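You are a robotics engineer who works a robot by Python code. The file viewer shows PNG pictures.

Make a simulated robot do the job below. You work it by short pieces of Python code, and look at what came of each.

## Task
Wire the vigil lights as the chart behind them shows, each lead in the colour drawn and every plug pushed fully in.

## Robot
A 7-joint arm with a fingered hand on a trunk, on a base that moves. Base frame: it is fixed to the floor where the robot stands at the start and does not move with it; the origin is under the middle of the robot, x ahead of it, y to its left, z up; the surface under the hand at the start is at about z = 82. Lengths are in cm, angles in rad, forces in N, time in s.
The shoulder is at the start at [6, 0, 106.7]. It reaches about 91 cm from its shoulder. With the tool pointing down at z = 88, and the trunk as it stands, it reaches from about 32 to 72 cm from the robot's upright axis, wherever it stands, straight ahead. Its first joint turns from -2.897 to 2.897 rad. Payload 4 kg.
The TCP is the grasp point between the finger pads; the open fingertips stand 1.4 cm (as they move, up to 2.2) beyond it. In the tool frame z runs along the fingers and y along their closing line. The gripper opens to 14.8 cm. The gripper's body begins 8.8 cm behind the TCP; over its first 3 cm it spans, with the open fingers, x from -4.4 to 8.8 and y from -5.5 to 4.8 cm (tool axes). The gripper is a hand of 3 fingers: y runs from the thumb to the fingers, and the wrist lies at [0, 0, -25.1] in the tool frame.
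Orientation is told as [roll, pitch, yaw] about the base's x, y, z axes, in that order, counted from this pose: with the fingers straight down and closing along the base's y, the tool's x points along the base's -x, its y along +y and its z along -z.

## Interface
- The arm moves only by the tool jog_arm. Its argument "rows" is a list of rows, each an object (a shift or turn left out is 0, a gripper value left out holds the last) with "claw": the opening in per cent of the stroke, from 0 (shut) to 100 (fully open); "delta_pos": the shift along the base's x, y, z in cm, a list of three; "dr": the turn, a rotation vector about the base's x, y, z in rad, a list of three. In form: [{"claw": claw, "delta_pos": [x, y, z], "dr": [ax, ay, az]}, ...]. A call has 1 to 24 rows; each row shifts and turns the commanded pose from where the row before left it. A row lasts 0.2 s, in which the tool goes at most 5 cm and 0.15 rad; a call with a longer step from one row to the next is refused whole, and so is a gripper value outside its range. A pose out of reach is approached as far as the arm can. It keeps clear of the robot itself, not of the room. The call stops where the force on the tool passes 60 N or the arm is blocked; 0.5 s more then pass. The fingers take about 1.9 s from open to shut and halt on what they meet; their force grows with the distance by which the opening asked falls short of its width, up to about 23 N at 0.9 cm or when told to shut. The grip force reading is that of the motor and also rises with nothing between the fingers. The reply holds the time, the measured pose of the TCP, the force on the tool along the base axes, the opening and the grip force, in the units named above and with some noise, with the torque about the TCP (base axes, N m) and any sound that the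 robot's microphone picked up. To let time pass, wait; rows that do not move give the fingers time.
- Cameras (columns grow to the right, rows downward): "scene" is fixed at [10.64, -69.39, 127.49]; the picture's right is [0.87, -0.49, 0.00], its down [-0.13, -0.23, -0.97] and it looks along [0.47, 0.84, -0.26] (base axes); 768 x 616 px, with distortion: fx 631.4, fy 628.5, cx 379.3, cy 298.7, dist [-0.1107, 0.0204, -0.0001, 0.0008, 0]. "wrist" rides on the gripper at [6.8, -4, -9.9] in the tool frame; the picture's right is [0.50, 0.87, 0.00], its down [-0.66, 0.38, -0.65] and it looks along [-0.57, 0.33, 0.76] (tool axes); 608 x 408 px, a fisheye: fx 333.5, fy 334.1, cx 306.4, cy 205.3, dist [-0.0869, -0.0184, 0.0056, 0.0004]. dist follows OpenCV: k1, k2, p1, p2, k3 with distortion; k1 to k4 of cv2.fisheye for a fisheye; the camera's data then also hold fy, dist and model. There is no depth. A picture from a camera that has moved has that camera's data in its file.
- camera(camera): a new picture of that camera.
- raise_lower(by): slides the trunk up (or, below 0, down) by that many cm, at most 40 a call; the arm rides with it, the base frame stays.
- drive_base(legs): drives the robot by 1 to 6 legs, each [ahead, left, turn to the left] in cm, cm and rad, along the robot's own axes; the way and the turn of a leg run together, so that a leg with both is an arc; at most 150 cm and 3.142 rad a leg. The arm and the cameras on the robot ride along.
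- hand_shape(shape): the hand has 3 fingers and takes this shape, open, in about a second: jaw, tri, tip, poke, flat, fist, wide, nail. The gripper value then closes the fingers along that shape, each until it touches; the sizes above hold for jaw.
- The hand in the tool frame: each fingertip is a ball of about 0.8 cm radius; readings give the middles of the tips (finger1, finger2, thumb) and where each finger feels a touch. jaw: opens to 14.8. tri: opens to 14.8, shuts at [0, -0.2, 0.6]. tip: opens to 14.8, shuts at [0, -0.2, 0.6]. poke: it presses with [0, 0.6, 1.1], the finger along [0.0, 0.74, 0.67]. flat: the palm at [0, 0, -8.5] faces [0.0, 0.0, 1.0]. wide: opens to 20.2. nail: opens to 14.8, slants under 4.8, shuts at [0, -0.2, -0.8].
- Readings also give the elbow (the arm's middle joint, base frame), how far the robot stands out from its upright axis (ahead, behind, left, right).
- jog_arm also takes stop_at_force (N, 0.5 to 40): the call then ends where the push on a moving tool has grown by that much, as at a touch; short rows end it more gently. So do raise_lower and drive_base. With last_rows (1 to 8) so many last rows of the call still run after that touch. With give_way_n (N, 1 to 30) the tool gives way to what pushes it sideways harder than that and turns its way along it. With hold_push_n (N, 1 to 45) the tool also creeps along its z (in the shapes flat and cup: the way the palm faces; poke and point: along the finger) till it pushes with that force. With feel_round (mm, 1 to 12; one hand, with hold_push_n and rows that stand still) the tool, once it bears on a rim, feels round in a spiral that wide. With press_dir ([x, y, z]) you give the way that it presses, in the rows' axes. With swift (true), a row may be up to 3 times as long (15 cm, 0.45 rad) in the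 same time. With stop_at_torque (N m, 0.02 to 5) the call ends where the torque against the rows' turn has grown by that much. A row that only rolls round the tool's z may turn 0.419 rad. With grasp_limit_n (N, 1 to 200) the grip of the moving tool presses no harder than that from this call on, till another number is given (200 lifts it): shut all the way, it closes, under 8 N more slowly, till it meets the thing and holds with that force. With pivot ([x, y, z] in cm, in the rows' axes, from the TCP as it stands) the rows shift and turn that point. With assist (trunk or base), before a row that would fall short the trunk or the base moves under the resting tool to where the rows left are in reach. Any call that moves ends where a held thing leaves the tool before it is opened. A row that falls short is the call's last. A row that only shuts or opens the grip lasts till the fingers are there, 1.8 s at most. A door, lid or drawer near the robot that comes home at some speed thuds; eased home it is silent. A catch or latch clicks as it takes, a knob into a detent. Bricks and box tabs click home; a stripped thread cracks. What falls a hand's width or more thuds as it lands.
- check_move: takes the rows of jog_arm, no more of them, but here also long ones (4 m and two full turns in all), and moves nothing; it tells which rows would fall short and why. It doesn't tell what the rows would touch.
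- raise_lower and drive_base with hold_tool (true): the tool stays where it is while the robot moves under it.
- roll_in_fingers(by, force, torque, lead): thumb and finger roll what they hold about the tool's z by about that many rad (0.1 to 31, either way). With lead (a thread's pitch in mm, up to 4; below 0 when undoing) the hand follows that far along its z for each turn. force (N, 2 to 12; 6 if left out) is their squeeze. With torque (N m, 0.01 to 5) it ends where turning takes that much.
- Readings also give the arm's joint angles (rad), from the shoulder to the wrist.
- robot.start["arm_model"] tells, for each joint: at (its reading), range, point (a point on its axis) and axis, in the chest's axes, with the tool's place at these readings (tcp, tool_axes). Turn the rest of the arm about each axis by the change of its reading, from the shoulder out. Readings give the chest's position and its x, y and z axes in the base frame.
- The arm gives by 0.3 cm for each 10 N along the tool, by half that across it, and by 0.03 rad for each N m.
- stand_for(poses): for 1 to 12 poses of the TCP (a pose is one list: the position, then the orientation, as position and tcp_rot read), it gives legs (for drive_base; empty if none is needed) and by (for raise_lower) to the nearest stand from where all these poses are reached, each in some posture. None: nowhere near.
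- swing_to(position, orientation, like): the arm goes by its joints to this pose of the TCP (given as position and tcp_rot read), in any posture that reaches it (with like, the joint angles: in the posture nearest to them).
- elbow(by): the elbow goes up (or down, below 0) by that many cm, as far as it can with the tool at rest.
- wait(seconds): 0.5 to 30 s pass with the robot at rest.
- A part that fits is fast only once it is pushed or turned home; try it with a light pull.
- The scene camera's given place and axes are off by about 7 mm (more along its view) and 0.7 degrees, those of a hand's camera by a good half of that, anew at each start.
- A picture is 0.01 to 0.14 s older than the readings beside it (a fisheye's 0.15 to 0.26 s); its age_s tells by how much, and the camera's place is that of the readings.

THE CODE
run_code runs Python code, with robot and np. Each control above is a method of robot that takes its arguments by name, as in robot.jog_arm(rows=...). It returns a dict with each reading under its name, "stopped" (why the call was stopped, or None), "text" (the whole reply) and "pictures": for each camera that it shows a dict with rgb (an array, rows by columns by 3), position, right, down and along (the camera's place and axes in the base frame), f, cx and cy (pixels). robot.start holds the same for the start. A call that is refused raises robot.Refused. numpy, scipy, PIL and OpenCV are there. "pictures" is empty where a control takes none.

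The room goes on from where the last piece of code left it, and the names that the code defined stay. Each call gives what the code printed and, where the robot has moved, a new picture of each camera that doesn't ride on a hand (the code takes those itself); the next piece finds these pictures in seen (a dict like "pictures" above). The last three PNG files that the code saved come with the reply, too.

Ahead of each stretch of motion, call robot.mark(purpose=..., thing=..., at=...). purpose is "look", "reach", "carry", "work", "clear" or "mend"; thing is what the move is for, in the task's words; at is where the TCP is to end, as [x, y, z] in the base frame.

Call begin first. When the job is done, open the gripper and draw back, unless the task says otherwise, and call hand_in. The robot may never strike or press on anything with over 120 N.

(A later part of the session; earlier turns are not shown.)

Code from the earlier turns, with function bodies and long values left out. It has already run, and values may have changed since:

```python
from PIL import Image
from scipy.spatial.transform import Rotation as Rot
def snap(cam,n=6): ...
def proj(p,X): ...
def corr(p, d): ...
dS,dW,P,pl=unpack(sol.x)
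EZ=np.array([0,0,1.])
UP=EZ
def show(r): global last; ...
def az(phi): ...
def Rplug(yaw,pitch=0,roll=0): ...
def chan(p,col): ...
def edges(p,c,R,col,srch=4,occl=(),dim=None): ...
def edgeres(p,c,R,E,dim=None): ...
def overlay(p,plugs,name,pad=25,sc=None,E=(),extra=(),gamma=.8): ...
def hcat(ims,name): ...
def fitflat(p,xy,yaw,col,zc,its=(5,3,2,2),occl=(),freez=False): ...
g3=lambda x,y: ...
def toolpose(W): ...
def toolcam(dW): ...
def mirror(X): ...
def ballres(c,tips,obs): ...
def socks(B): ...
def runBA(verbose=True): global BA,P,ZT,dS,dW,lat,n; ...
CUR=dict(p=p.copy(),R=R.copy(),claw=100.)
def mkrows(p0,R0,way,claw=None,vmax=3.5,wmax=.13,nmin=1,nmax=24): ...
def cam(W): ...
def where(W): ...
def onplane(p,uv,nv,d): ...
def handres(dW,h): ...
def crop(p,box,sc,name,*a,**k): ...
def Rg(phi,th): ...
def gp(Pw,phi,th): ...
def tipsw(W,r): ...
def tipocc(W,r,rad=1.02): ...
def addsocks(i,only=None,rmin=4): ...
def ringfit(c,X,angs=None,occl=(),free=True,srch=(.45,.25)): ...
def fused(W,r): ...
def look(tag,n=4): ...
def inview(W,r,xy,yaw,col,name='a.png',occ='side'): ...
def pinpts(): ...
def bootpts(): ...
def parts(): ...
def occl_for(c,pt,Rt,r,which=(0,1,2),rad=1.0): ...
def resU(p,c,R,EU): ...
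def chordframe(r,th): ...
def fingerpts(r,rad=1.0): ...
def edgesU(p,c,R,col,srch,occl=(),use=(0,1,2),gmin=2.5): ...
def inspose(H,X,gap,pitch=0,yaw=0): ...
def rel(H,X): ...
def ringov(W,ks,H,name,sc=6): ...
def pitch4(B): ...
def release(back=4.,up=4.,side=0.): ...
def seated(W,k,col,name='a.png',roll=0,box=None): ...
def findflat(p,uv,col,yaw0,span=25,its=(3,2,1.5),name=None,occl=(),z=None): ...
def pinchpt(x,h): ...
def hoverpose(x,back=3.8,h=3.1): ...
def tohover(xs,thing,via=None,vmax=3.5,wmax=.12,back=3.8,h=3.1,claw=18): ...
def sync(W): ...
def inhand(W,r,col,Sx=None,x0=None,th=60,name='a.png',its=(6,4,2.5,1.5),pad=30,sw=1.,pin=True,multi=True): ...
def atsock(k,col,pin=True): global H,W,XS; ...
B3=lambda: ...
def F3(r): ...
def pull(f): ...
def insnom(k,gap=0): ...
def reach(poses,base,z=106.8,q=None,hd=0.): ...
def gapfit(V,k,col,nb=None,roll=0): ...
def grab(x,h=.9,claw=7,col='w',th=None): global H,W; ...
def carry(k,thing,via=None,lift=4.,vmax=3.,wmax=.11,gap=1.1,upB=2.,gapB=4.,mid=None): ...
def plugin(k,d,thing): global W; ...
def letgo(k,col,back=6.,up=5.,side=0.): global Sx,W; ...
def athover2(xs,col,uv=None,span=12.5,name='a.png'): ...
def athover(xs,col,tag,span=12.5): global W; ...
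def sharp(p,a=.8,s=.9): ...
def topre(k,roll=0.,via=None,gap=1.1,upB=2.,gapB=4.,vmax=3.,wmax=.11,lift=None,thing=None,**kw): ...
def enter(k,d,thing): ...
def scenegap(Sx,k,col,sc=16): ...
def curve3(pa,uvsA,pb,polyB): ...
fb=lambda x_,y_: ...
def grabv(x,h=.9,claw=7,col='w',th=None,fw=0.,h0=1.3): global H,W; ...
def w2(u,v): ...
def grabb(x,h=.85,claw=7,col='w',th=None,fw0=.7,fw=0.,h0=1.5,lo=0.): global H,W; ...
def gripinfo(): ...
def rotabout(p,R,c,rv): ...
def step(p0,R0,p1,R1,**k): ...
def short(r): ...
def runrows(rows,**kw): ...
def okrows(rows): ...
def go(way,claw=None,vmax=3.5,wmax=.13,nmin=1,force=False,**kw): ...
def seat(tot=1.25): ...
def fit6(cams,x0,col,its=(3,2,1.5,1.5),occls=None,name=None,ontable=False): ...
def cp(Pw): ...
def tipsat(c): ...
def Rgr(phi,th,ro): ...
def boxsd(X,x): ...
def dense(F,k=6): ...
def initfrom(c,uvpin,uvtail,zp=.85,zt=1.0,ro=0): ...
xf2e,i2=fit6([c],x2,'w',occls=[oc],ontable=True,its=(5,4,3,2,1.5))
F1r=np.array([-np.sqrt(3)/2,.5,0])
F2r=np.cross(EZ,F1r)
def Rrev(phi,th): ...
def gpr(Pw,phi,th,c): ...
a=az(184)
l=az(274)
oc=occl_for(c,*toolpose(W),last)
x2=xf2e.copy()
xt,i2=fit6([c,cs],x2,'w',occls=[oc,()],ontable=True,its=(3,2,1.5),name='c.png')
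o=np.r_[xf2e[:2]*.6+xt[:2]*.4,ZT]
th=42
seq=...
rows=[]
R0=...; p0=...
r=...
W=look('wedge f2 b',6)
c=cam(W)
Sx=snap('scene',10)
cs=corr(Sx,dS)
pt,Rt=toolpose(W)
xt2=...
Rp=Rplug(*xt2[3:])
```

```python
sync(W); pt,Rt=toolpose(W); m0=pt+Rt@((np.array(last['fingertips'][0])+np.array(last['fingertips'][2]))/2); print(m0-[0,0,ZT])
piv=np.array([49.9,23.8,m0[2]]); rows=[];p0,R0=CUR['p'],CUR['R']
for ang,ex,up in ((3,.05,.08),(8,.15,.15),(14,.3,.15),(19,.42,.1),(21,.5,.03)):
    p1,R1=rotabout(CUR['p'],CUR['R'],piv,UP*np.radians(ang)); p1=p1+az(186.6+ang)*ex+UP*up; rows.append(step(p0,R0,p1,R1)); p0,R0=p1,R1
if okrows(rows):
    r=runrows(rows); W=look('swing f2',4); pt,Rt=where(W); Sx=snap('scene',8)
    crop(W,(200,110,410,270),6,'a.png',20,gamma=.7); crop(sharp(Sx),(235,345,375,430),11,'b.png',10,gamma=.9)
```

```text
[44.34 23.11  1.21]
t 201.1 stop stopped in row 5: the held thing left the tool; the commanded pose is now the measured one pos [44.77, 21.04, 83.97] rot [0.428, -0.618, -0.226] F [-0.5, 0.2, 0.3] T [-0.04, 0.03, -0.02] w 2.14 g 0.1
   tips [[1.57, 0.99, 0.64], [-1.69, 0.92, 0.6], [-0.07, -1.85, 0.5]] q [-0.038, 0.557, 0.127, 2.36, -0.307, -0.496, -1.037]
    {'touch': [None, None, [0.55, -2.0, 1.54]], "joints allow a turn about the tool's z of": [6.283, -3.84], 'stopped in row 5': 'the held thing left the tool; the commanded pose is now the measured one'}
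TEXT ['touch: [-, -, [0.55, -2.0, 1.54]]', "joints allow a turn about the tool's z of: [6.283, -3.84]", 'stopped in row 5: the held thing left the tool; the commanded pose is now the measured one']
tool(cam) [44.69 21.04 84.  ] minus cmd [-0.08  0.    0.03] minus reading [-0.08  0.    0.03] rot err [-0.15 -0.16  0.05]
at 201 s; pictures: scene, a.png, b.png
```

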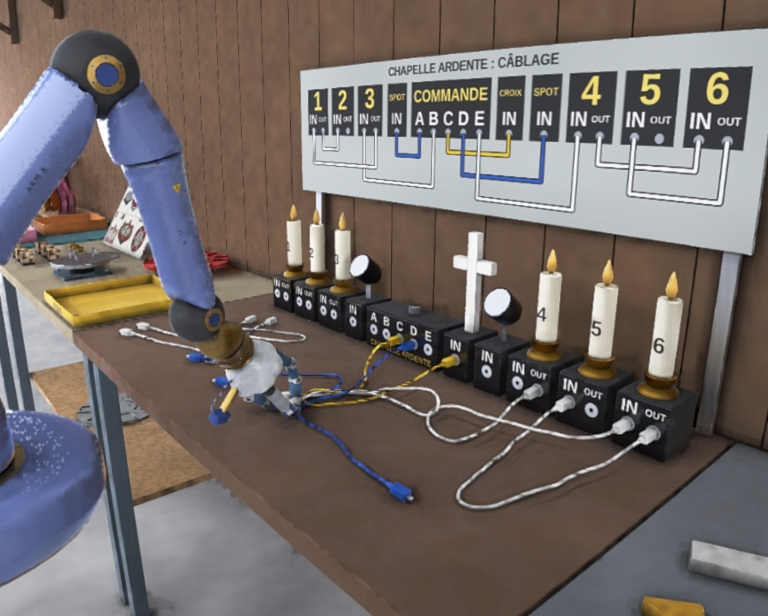

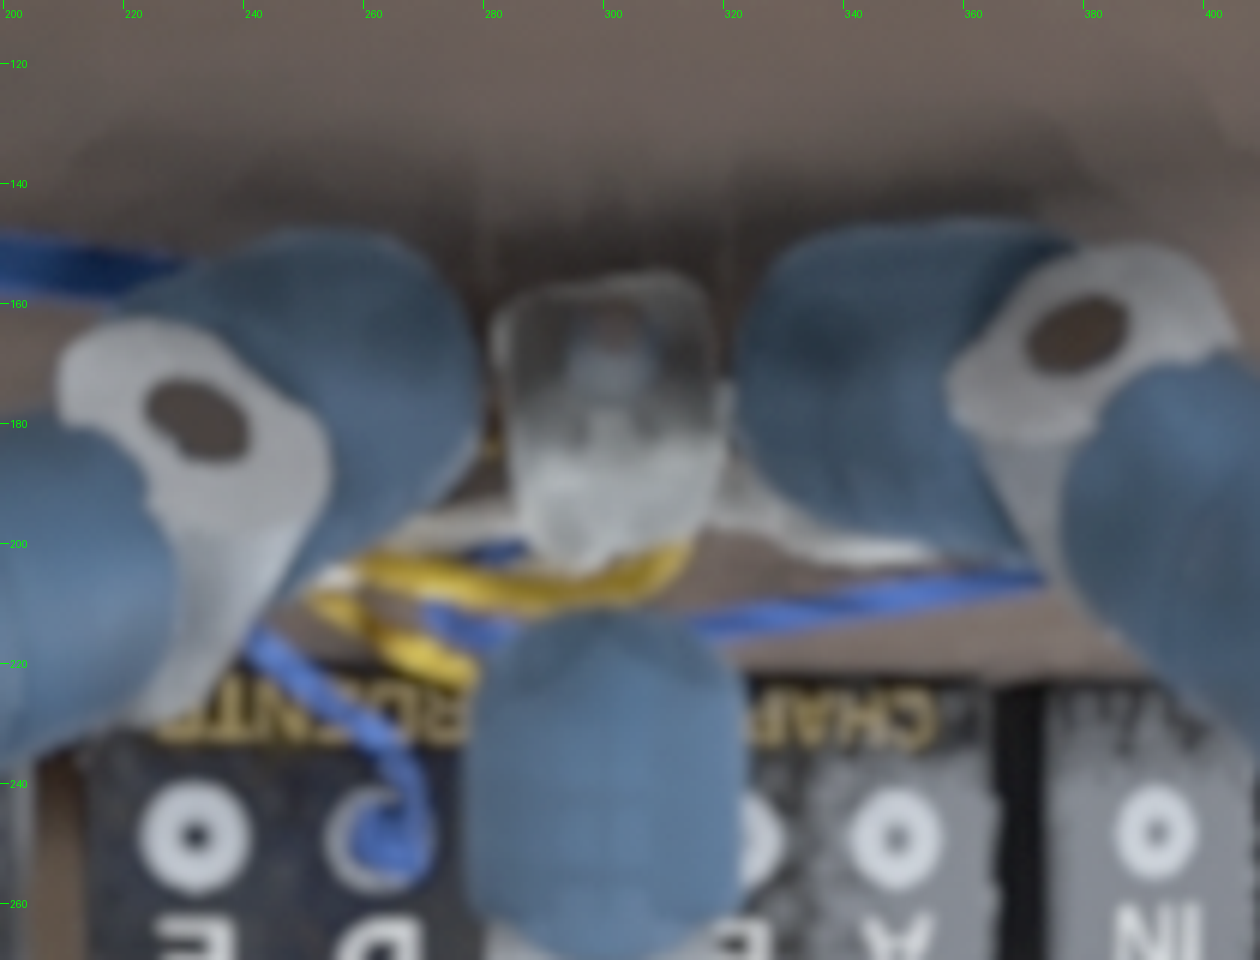

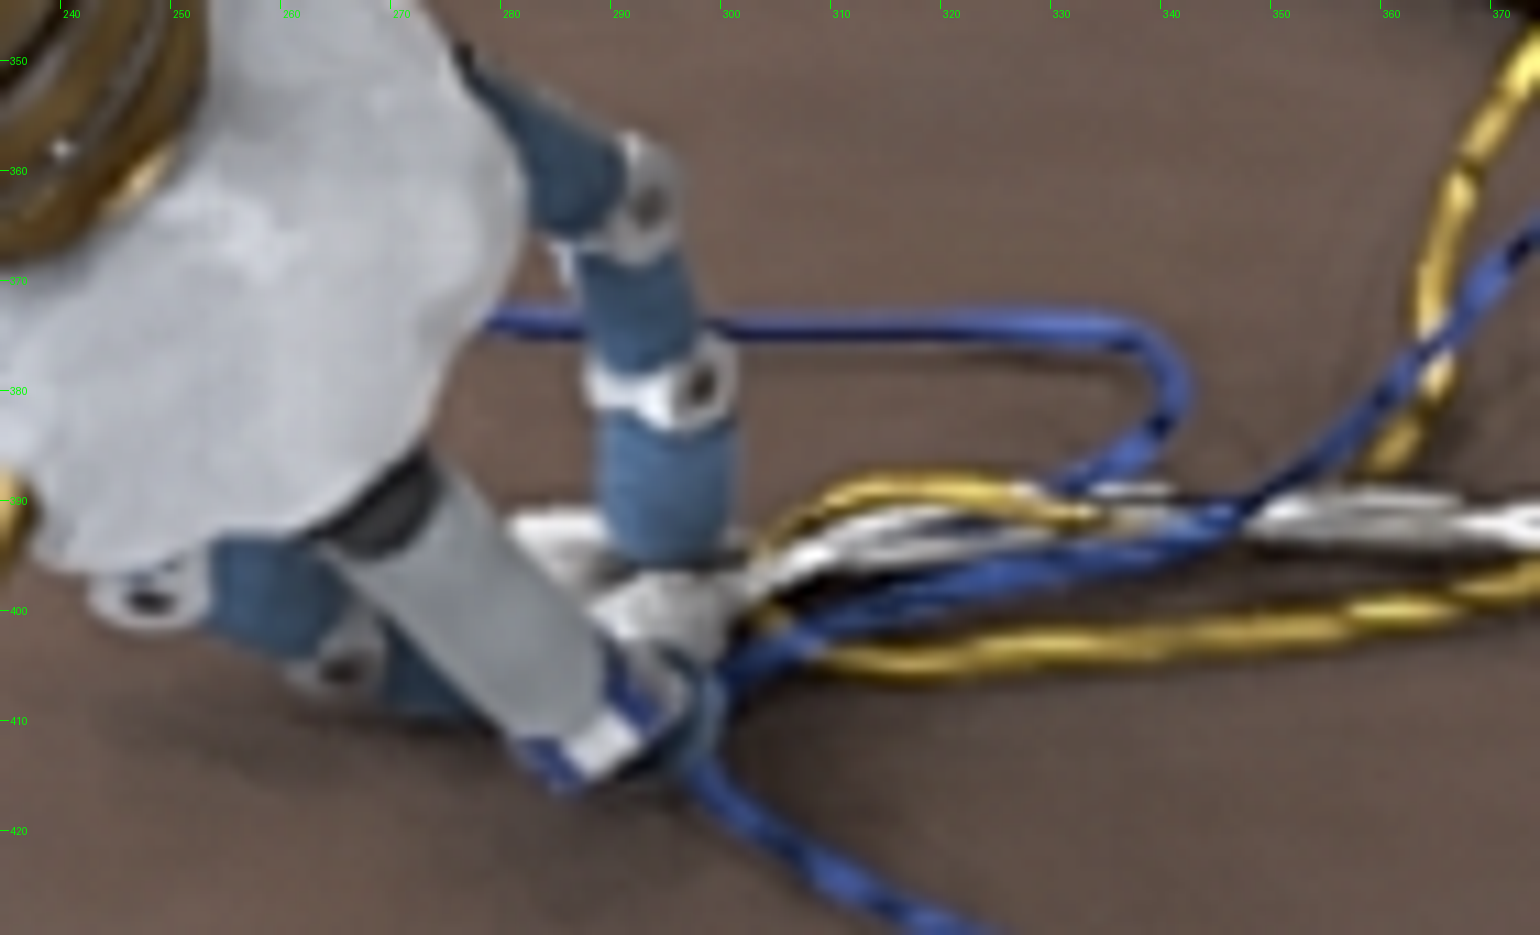

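```python
W=look('swing f2 b',8); c=cam(W); Sx=snap('scene',10); cs=corr(Sx,dS); pt,Rt=toolpose(W)
for dx in (-.4,0,.4):
    xt2,i2=fit6([c,cs],np.r_[np.array([45.7,21.65])+az(24)[:2]*dx,ZT+.85,204,-5,10],'w',occls=[occl_for(c,pt,Rt,last,(0,1,2),.9),occl_for(cs,pt,Rt,last)],its=(3,2,1.5),name='c.png',ontable=True)
    Rp=Rplug(*xt2[3:]); print([Rp.T@(pt+Rt@np.array(t)-xt2[:3]) for t in last['fingertips']])
```

```text
fit6 [ 45.83  21.61   0.83 202.96  -2.91  16.48] score 70/105
[array([ 1.53, -1.43,  0.63]), array([-0.66,  0.62,  1.89]), array([ 1.5 ,  1.74, -0.2 ])]
fit6 [ 45.84  21.61   0.83 202.84  -3.08  14.93] score 78/110
[array([ 1.54, -1.44,  0.6 ]), array([-0.66,  0.57,  1.91]), array([ 1.5 ,  1.75, -0.15])]
fit6 [ 45.83  21.61   0.83 202.82  -3.14  14.54] score 76/109
[array([ 1.54, -1.45,  0.59]), array([-0.67,  0.56,  1.91]), array([ 1.49,  1.75, -0.14])]
at 201 s; pictures: c.png
```

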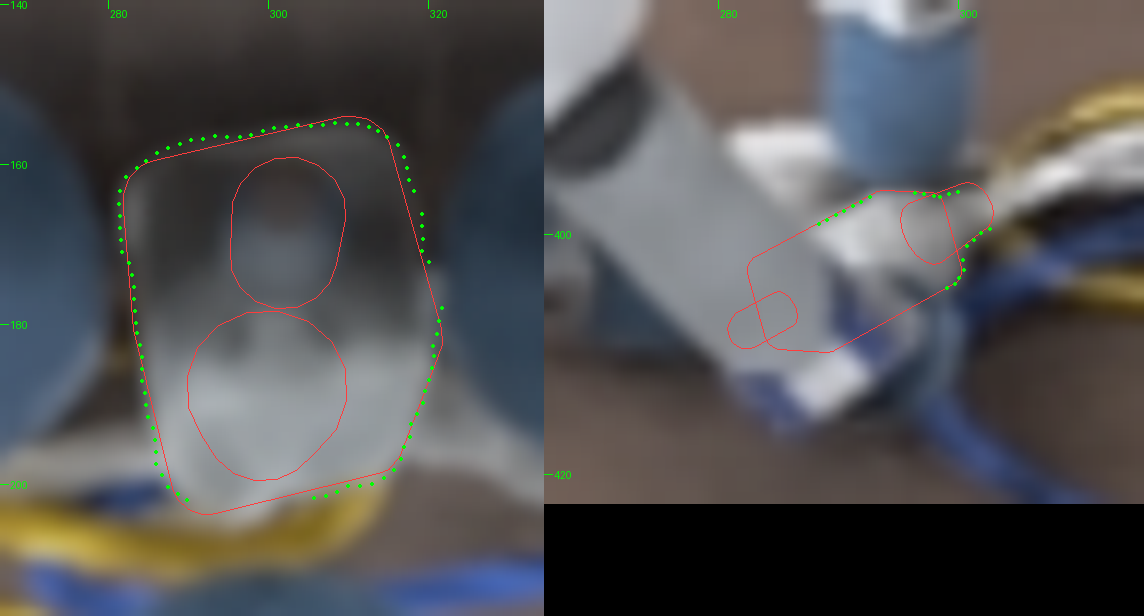

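```python
sync(W); o2=np.r_[xt2[:2],ZT]; a2=az(203); rows=[];p0,R0=CUR['p'],CUR['R']
for al,h,cl in [(1.45,.95,16.8),(1.0,.93,16.8),(.6,.92,16.8),(.42,.9,16.8),(.42,.88,14)]:
    p1,R1=gpr(o2+a2*al+UP*h,23,43,cl); rows.append(step(p0,R0,p1,R1,claw=cl)); p0,R0=p1,R1
rows+=[dict(claw=4.4),dict(),dict(),dict()]
r=runrows(rows); W=look('rev grip f2',3); pt,Rt=where(W); Sx=snap('scene',5); c=cam(W); cs=corr(Sx,dS)
xt3,i2=fit6([c,cs],np.r_[xt2[:3],203,0,0],'w',occls=[occl_for(c,pt,Rt,last,(0,1,2),.9),occl_for(cs,pt,Rt,last)],its=(3,2,1.5),name='a.png')
Rp=Rplug(*xt3[3:]); print([Rp.T@(pt+Rt@np.array(t)-xt3[:3]) for t in last['fingertips']])
```

```text
t 203.3 stop None pos [45.7, 21.63, 84.06] rot [0.435, -0.628, -0.267] F [-1.0, 0.3, 0.3] T [0.03, 0.01, -0.01] w 1.88 g 8.7
   tips [[1.05, 0.77, 0.37], [-0.54, 0.27, 0.08], [0.0, -1.53, 0.4]] q [-0.087, 0.571, 0.105, 2.335, -0.23, -0.503, -1.049]
    {'mean force': [-0.29, -0.16, 0.24], 'touch': [[0.68, 0.35, 0.41], [0.04, 0.67, 0.92], [0.22, -1.02, 0.37]], "joints allow a turn about the tool's z of": [6.283, -3.84]}
tool(cam) [45.71 21.59 84.  ] minus cmd [0.02 0.04 0.07] minus reading [ 0.01 -0.04 -0.06] rot err [-0.03  0.22 -0.04]
fit6 [ 46.38  21.8    0.76 199.05   1.48   8.51] score 25/45
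[array([ 0.93, -1.1 ,  0.77]), array([0.24, 0.21, 1.58]), array([0.91, 1.36, 0.22])]
at 203 s; pictures: scene, a.png
```

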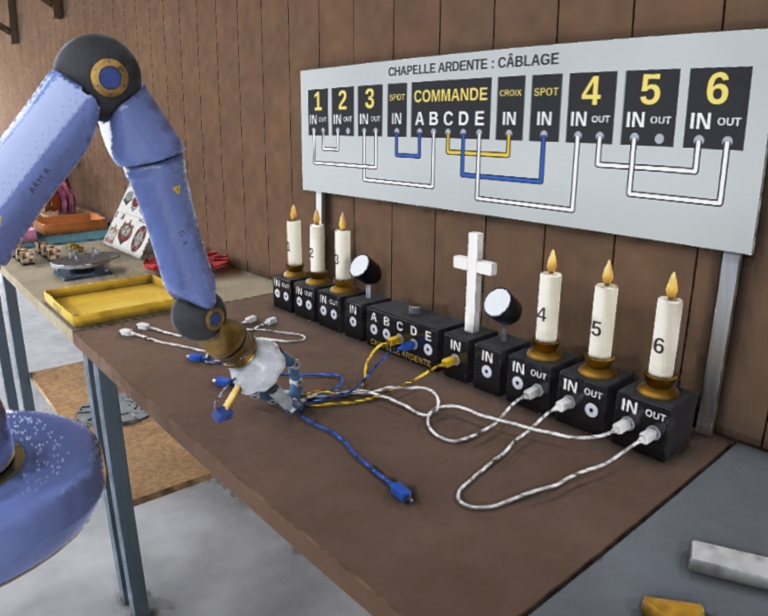

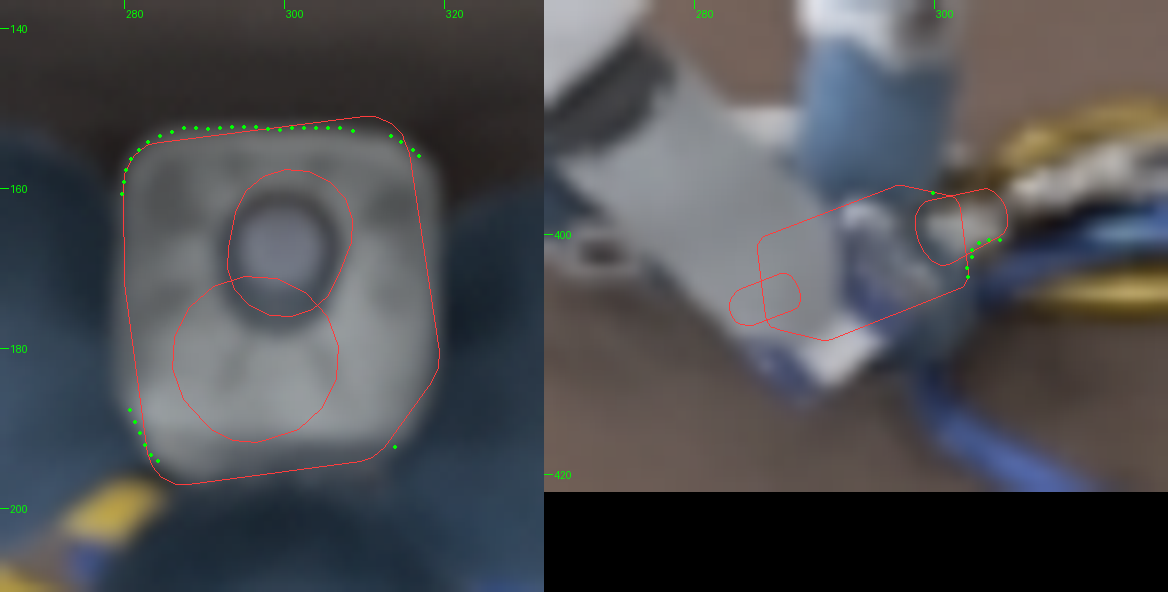

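```python
sync(W); way=[gpr([43.3,20.4,ZT+1.5],30,43,14),gpr([40.4,17.5,ZT+1.6],48,43,14),gpr([38.6,13.6,ZT+1.15],66,43,14)]
robot.mark(purpose='mend',thing='white lead, first plug: draw it out of the tangle',at=way[-1][0].tolist())
r=go(way,vmax=1.2,wmax=.07,stop_at_force=6)
W=look('pulled f2',3); pt,Rt=where(W); Sx=snap('scene',6)
Image.fromarray(W['rgb']).resize((1520,1020),Image.BICUBIC).save('a.png'); crop(sharp(Sx),(200,330,540,520),5,'b.png',20)
```

```text
t 208.2 stop None pos [38.79, 13.91, 84.17] rot [0.437, -0.638, 0.484] F [2.2, 1.2, 2.6] T [0.0, 0.03, 0.01] w 1.63 g 12.2
   tips [[0.61, 0.76, 0.33], [-0.39, 0.07, 0.02], [0.02, -1.48, 0.42]] q [0.527, 0.618, 0.241, 2.236, -1.876, -0.648, -0.562]
    {'touch': [[0.57, 0.38, 0.82], None, [0.09, -0.93, 0.65]], "joints allow a turn about the tool's z of": [3.491, -3.142]}
tool(cam) [38.75 13.81 84.15] minus cmd [ 0.05 -0.03 -0.05] minus reading [-0.04 -0.1  -0.02] rot err [ 0.11 -0.26  0.04]
at 209 s; pictures: scene, a.png, b.png
```

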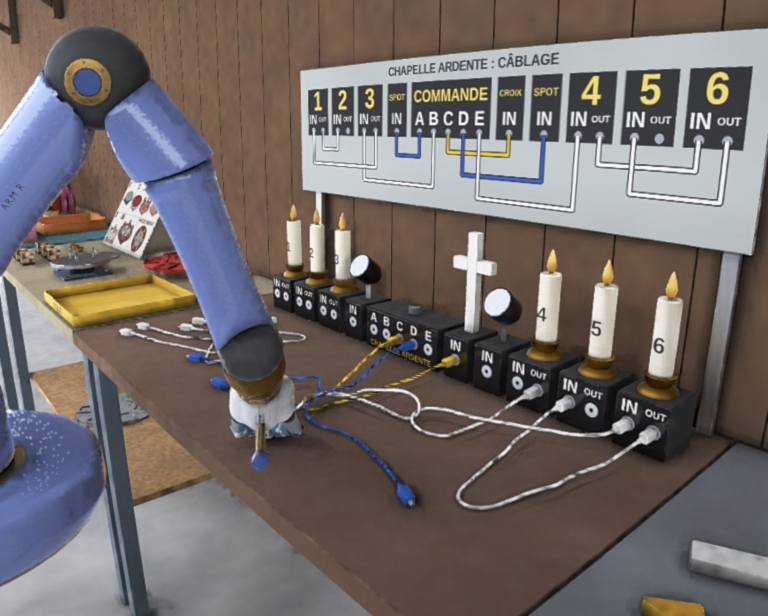

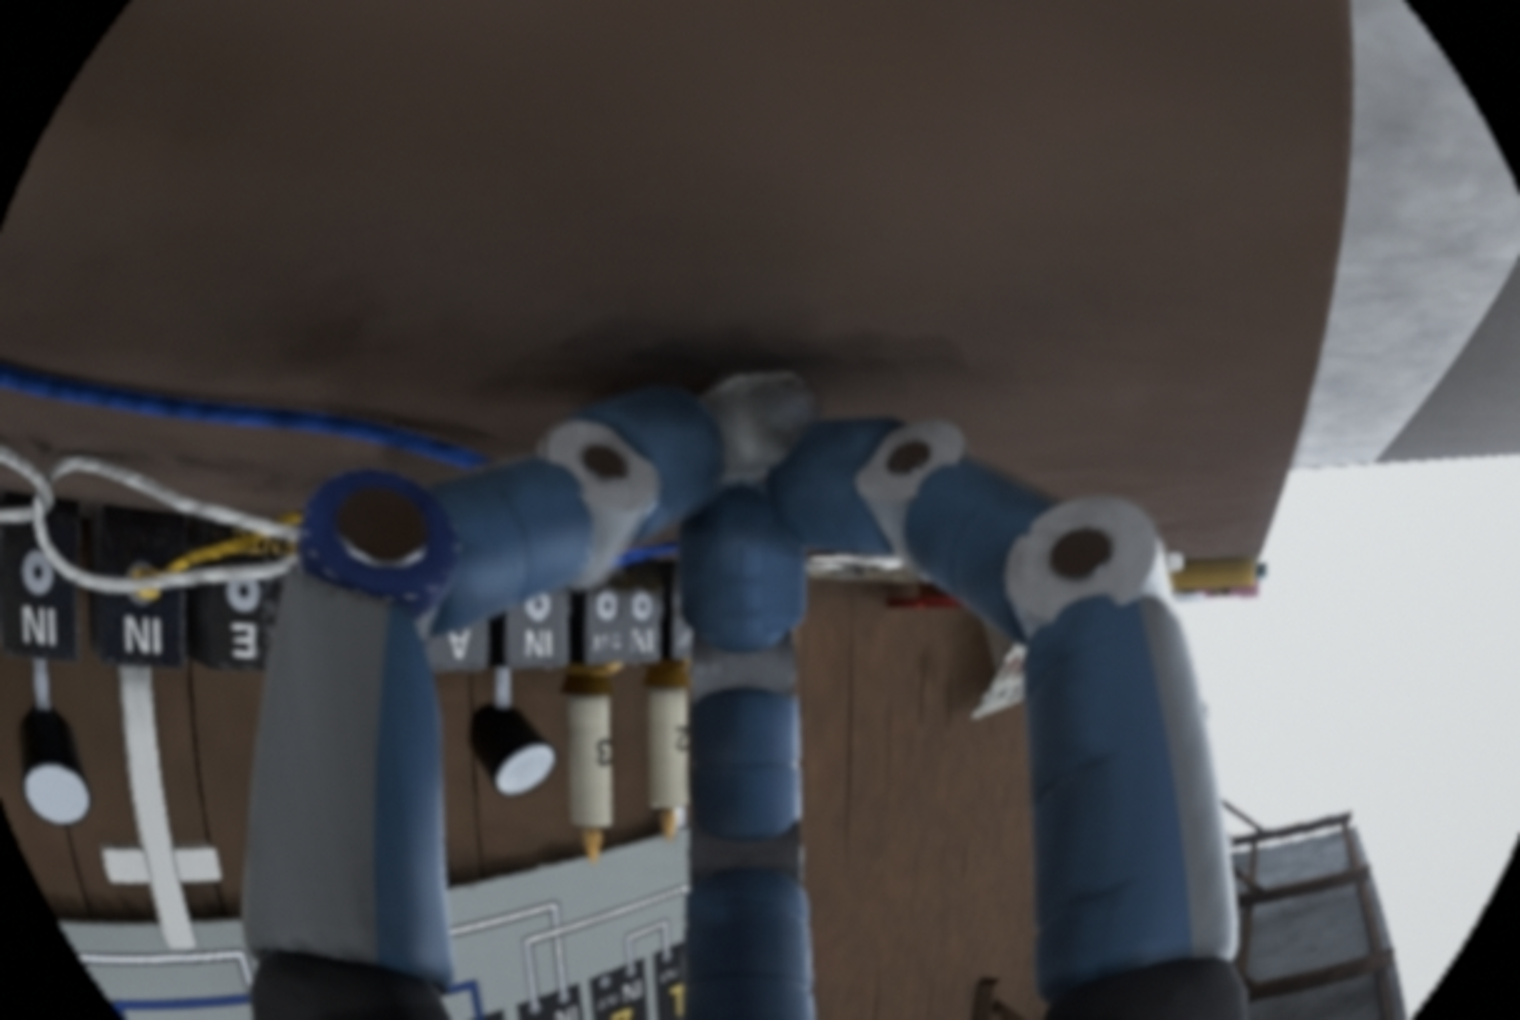

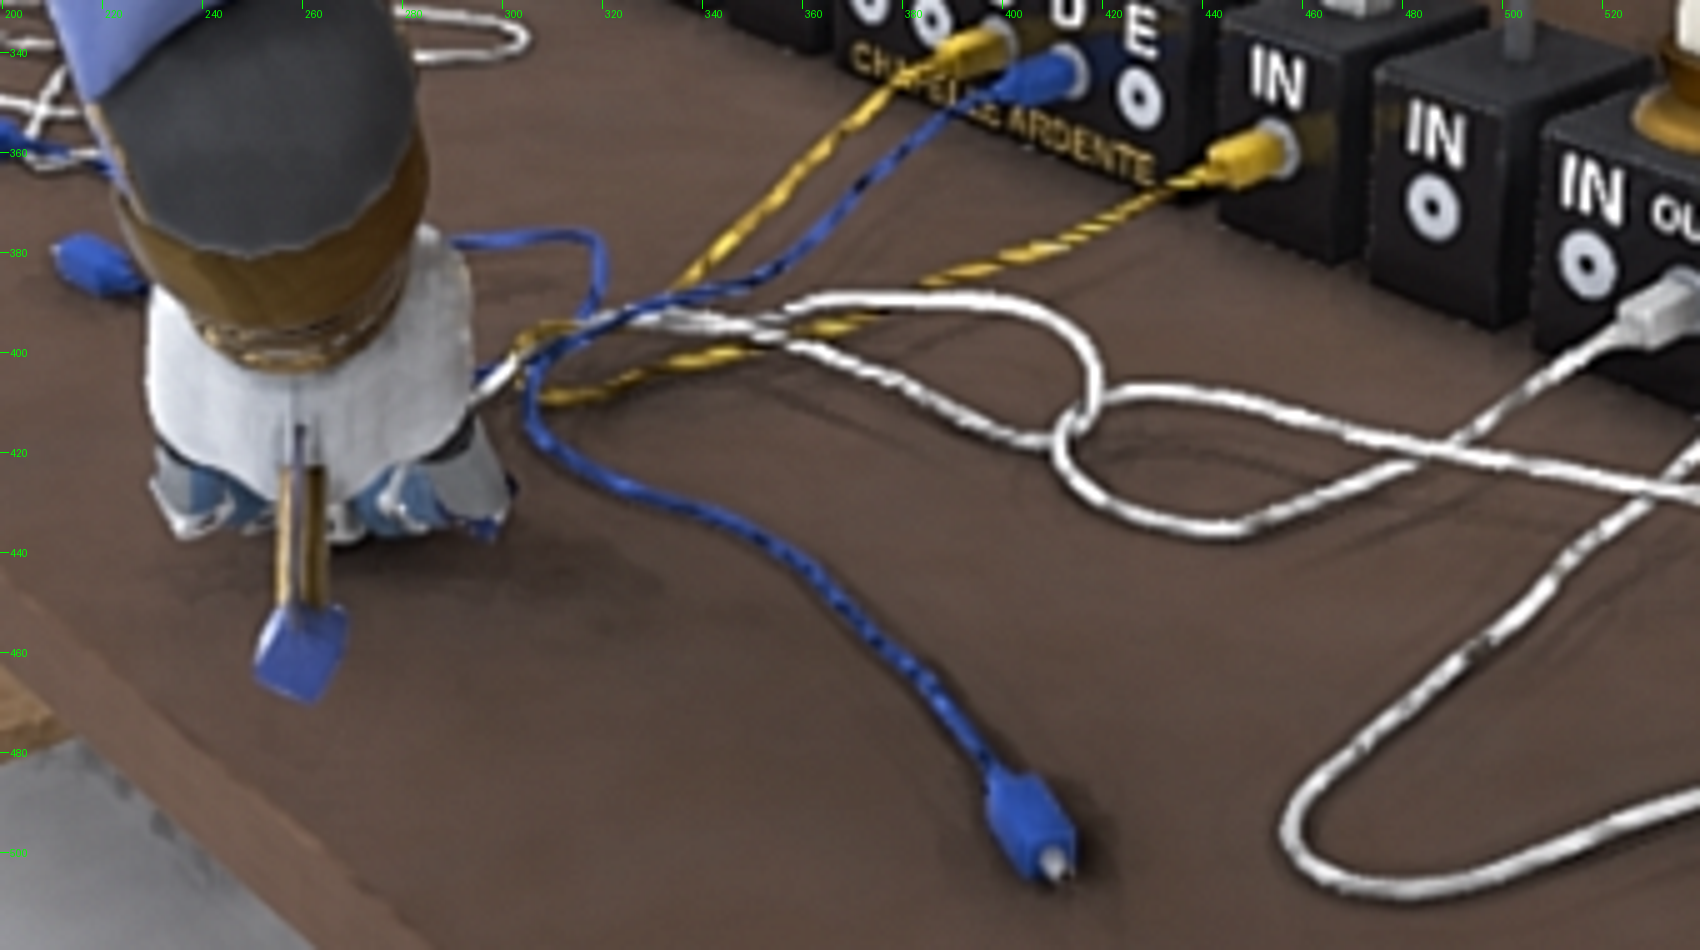

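```python
sync(W); b=az(58)
rows=[dict(delta_pos=(b*.35).tolist()),dict(delta_pos=(b*.35).tolist()),dict(claw=17,delta_pos=[0,0,.1]),dict(delta_pos=[0,0,.1]),dict(delta_pos=[0,0,.5],claw=18)]
p0=CUR['p']+b*.7+UP*.7; Rt_=Rg(-128,52); rv=Rot.from_matrix(Rt_@CUR['R'].T).as_rotvec(); print(np.degrees(np.linalg.norm(rv)))
Rm=lambda f:Rot.from_rotvec(rv*f).as_matrix()@CUR['R']
rows+=mkrows(p0,CUR['R'],[(p0+UP*2.5,Rm(.08)),(p0+UP*6+b*2,Rm(.5)),(np.array([43,18.5,90.5]),Rm(.85))],vmax=2.5,wmax=.135)
robot.mark(purpose='reach',thing='white lead, first plug',at=[40.5,15.5,83.9])
if okrows(rows):
    r=runrows(rows); W=look('after pull f2',4); where(W); Sx=snap('scene',8); cs=corr(Sx,dS); c=cam(W)
    Image.fromarray(W['rgb']).resize((1520,1020),Image.BICUBIC).save('a.png'); crop(sharp(Sx),(200,330,440,470),7,'b.png',20)
```

```text
100.37302661794769
t 212.8 stop None pos [43.01, 18.57, 90.64] rot [0.412, 0.569, 1.42] F [0.3, -0.6, 0.5] T [0.02, 0.04, 0.02] w 2.73 g 0.2
   tips [[1.87, 1.08, 0.6], [-1.85, 1.12, 0.57], [-0.04, -2.25, 0.6]] q [-0.71, 1.11, -0.777, 1.094, -2.861, -1.723, 0.307]
    {"joints allow a turn about the tool's z of": [2.967, -3.316]}
tool(cam) [43.01 18.56 90.61] minus cmd [0.01 0.06 0.11] minus reading [ 0.   -0.01 -0.03] rot err [-0.25 -0.17 -0.07]
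at 213 s; pictures: scene, a.png, b.png
```

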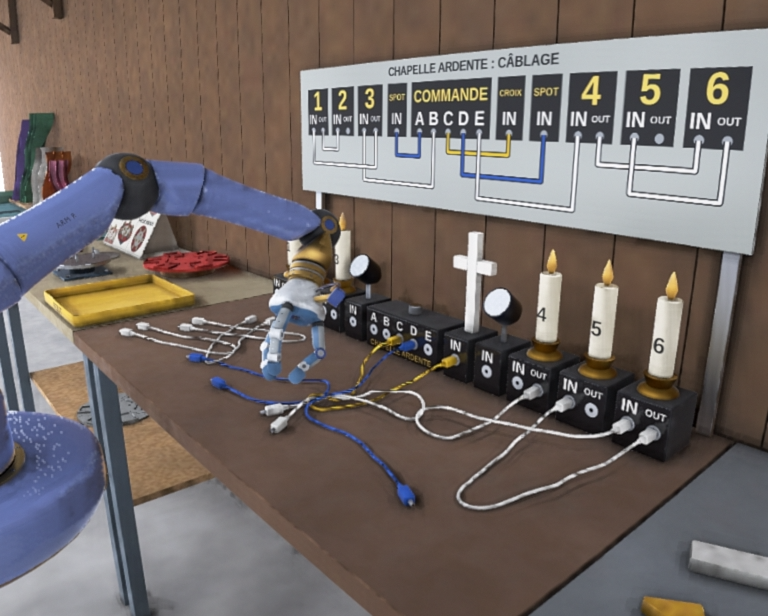

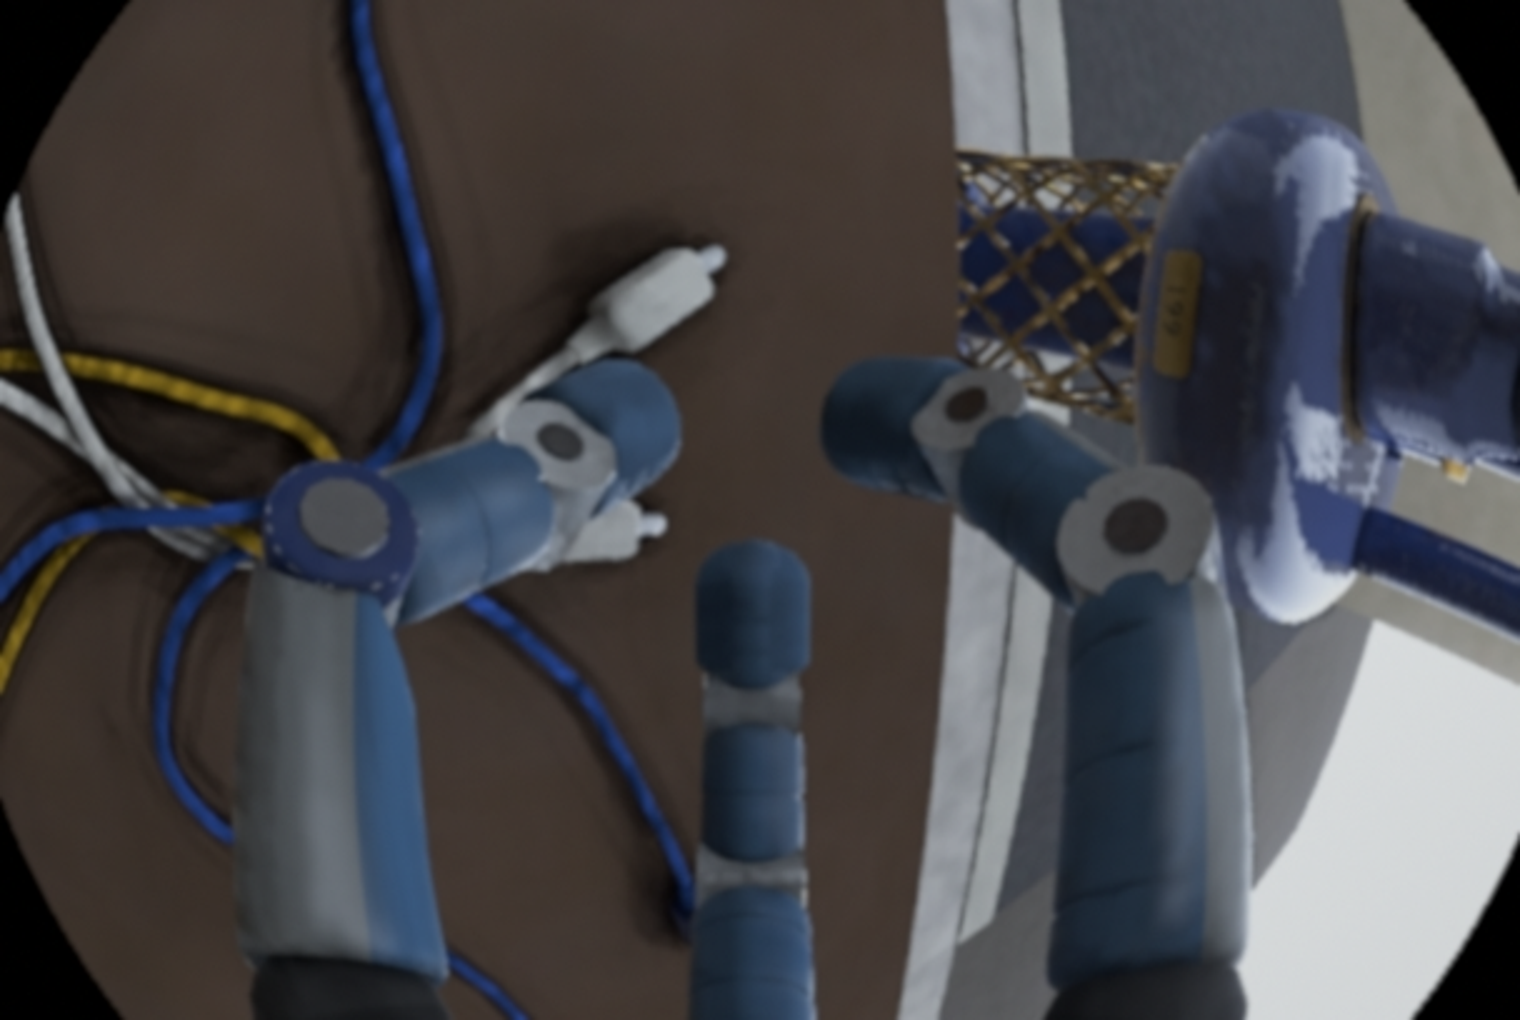

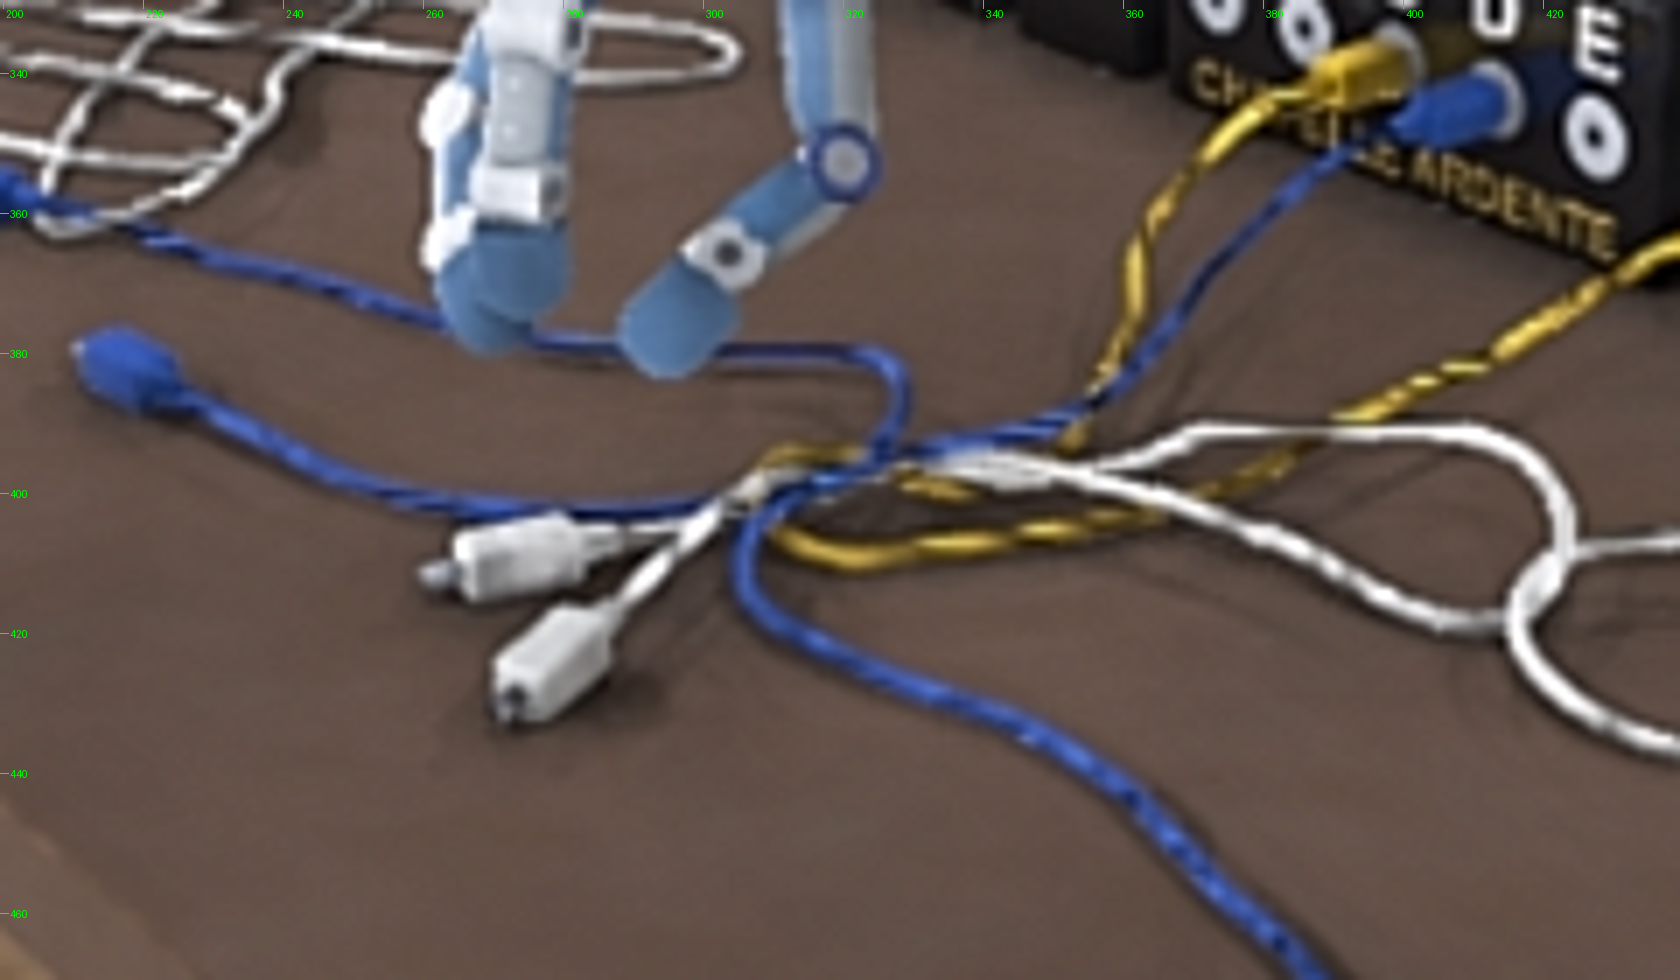

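```python
oc=occl_for(c,*toolpose(W),last)
x2=initfrom(c,(715/2.5,258/2.5),(578/2.5,352/2.5),.8,.9,0); print(x2)
best=None
for ro in (-25,0,25):
    x2[5]=ro; xx,ii=fit6([c,cs],x2,'w',occls=[oc,()],ontable=True,its=(4,3,2,1.5))
    if ro==0: xf2g,i2=xx,ii
x1=initfrom(cs,(262,411.5),(288,406),.7,.8,0); print(x1)
xf1g,i1=fit6([c,cs],x1,'w',occls=[oc,()],ontable=True,its=(4,3,2,1.5))
hcat(i2+i1,'a.png')
for th in (56,52,48,45):
    T_=tipsat(17); p_,R_=gp(pinchpt([*xf2g[:2],xf2g[3]],.9),xf2g[3],th)
    Fp=fingerpts(dict(fingertips=T_),.9); print(th,['%.2f'%boxsd(dense(Fp[j])@R_.T+p_,xf1g).min() for j in (3,4,5)],end=' ')
    print(okrows(mkrows(CUR['p'],CUR['R'],[(p_+UP*3,R_),(p_,R_)])))
```

```text
[ 41.03  15.68  82.84 216.05  -1.34   0.  ]
fit6 [ 41.12  15.68   0.86 217.56   1.62 -41.85] score 92/120
fit6 [ 40.99  15.62   0.68 217.31  -0.41   5.19] score 103/148
fit6 [ 40.99  15.6    0.76 216.07  -1.7   25.06] score 62/126
[ 42.6   21.04  82.73 176.25  -1.31   0.  ]
fit6 [ 42.41  21.18   0.72 176.75   0.42   7.81] score 78/120
56 ['0.28', '-0.57', '0.03'] True
52 ['0.31', '-0.42', '0.35'] True
48 ['0.34', '-0.31', '0.64'] True
45 ['0.37', '-0.18', '0.87'] True
at 213 s; pictures: scene
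```

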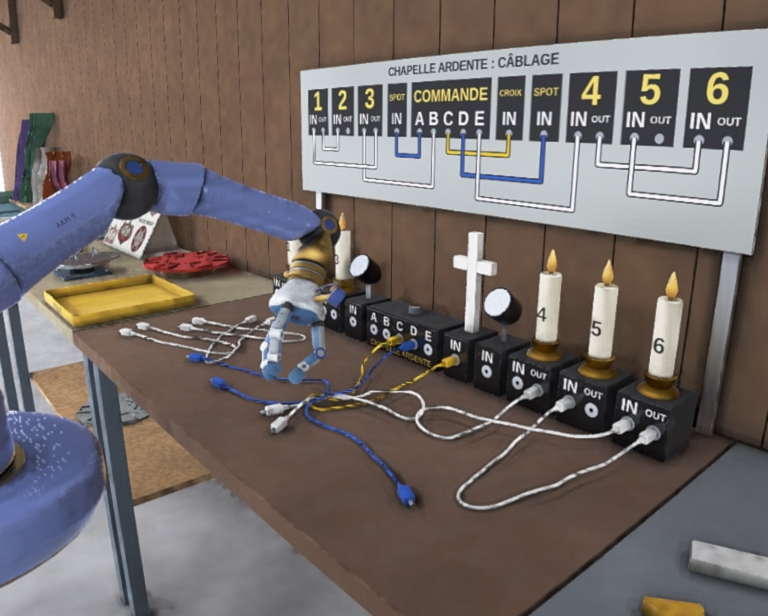

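```python
def plugsd(X,x):
    R=Rplug(*x[3:]); q=(X-x[:3])@R; pin=np.hypot(np.maximum(np.maximum(q[:,0]-2.05,1.375-q[:,0]),0),np.hypot(q[:,1],q[:,2]))-.27
    boot=np.hypot(np.maximum(np.maximum(q[:,0]+1.375,-2.5-q[:,0]),0),np.hypot(q[:,1],q[:,2]))-.42
    return np.minimum(np.minimum(boxsd(X,x),pin),boot)
for dph in (-12,0,8,14,20):
  out=[]
  for th in (52,49,46,43):
    xx=[*xf2g[:2],xf2g[3]]; p_,R_=gp(pinchpt(xx,.88),xx[2]+dph,th)
    Fp=fingerpts(dict(fingertips=tipsat(16)),.9); out.append(min(plugsd(dense(Fp[j],10)@R_.T+p_,xf1g).min() for j in (3,4,5)))
  print(dph,np.round(out,2))
```

```text
-12 [-0.36 -0.26 -0.17 -0.08]
0 [-0.42 -0.33 -0.2  -0.09]
8 [-0.4  -0.23 -0.19 -0.05]
14 [-0.19 -0.14 -0.03  0.08]
20 [0.03 0.15 0.25 0.32]
at 213 s; pictures: none, as the robot has not moved
```

```python
TH=52; sync(W); xx=np.array([*xf2g[:2],xf2g[3]]); ph=xx[2]+19
r=go([gp(pinchpt(xx,5.)-az(ph)*1.6,ph,TH),gp(pinchpt(xx,2.9)-az(ph)*.6,ph,TH)],claw=18,vmax=1.8,wmax=.08)
W=look('hov f2'); where(W); c=cam(W); sync(W)
x=athover2(xx,'w',uv=proj(c,np.r_[xx[:2],ZT+.68])[0],span=0)
```

```text
t 214.6 stop None pos [41.74, 16.41, 85.89] rot [0.569, 0.752, 1.732] F [1.0, -0.2, 0.2] T [-0.01, 0.01, -0.02] w 2.73 g 0.0
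   tips [[1.87, 1.08, 0.6], [-1.85, 1.12, 0.57], [-0.04, -2.25, 0.6]] q [-0.88, 1.363, -1.03, 1.126, -2.793, -1.691, 0.073]
    {"joints allow a turn about the tool's z of": [3.316, -2.967]}
tool(cam) [41.78 16.48 85.97] minus cmd [0.03 0.05 0.04] minus reading [0.04 0.07 0.08] rot err [ 0.12  0.06 -0.34]
plug [ 40.97  15.64 216.72] score 43/73 rms 0.53
at 215 s; pictures: scene, a.png
```

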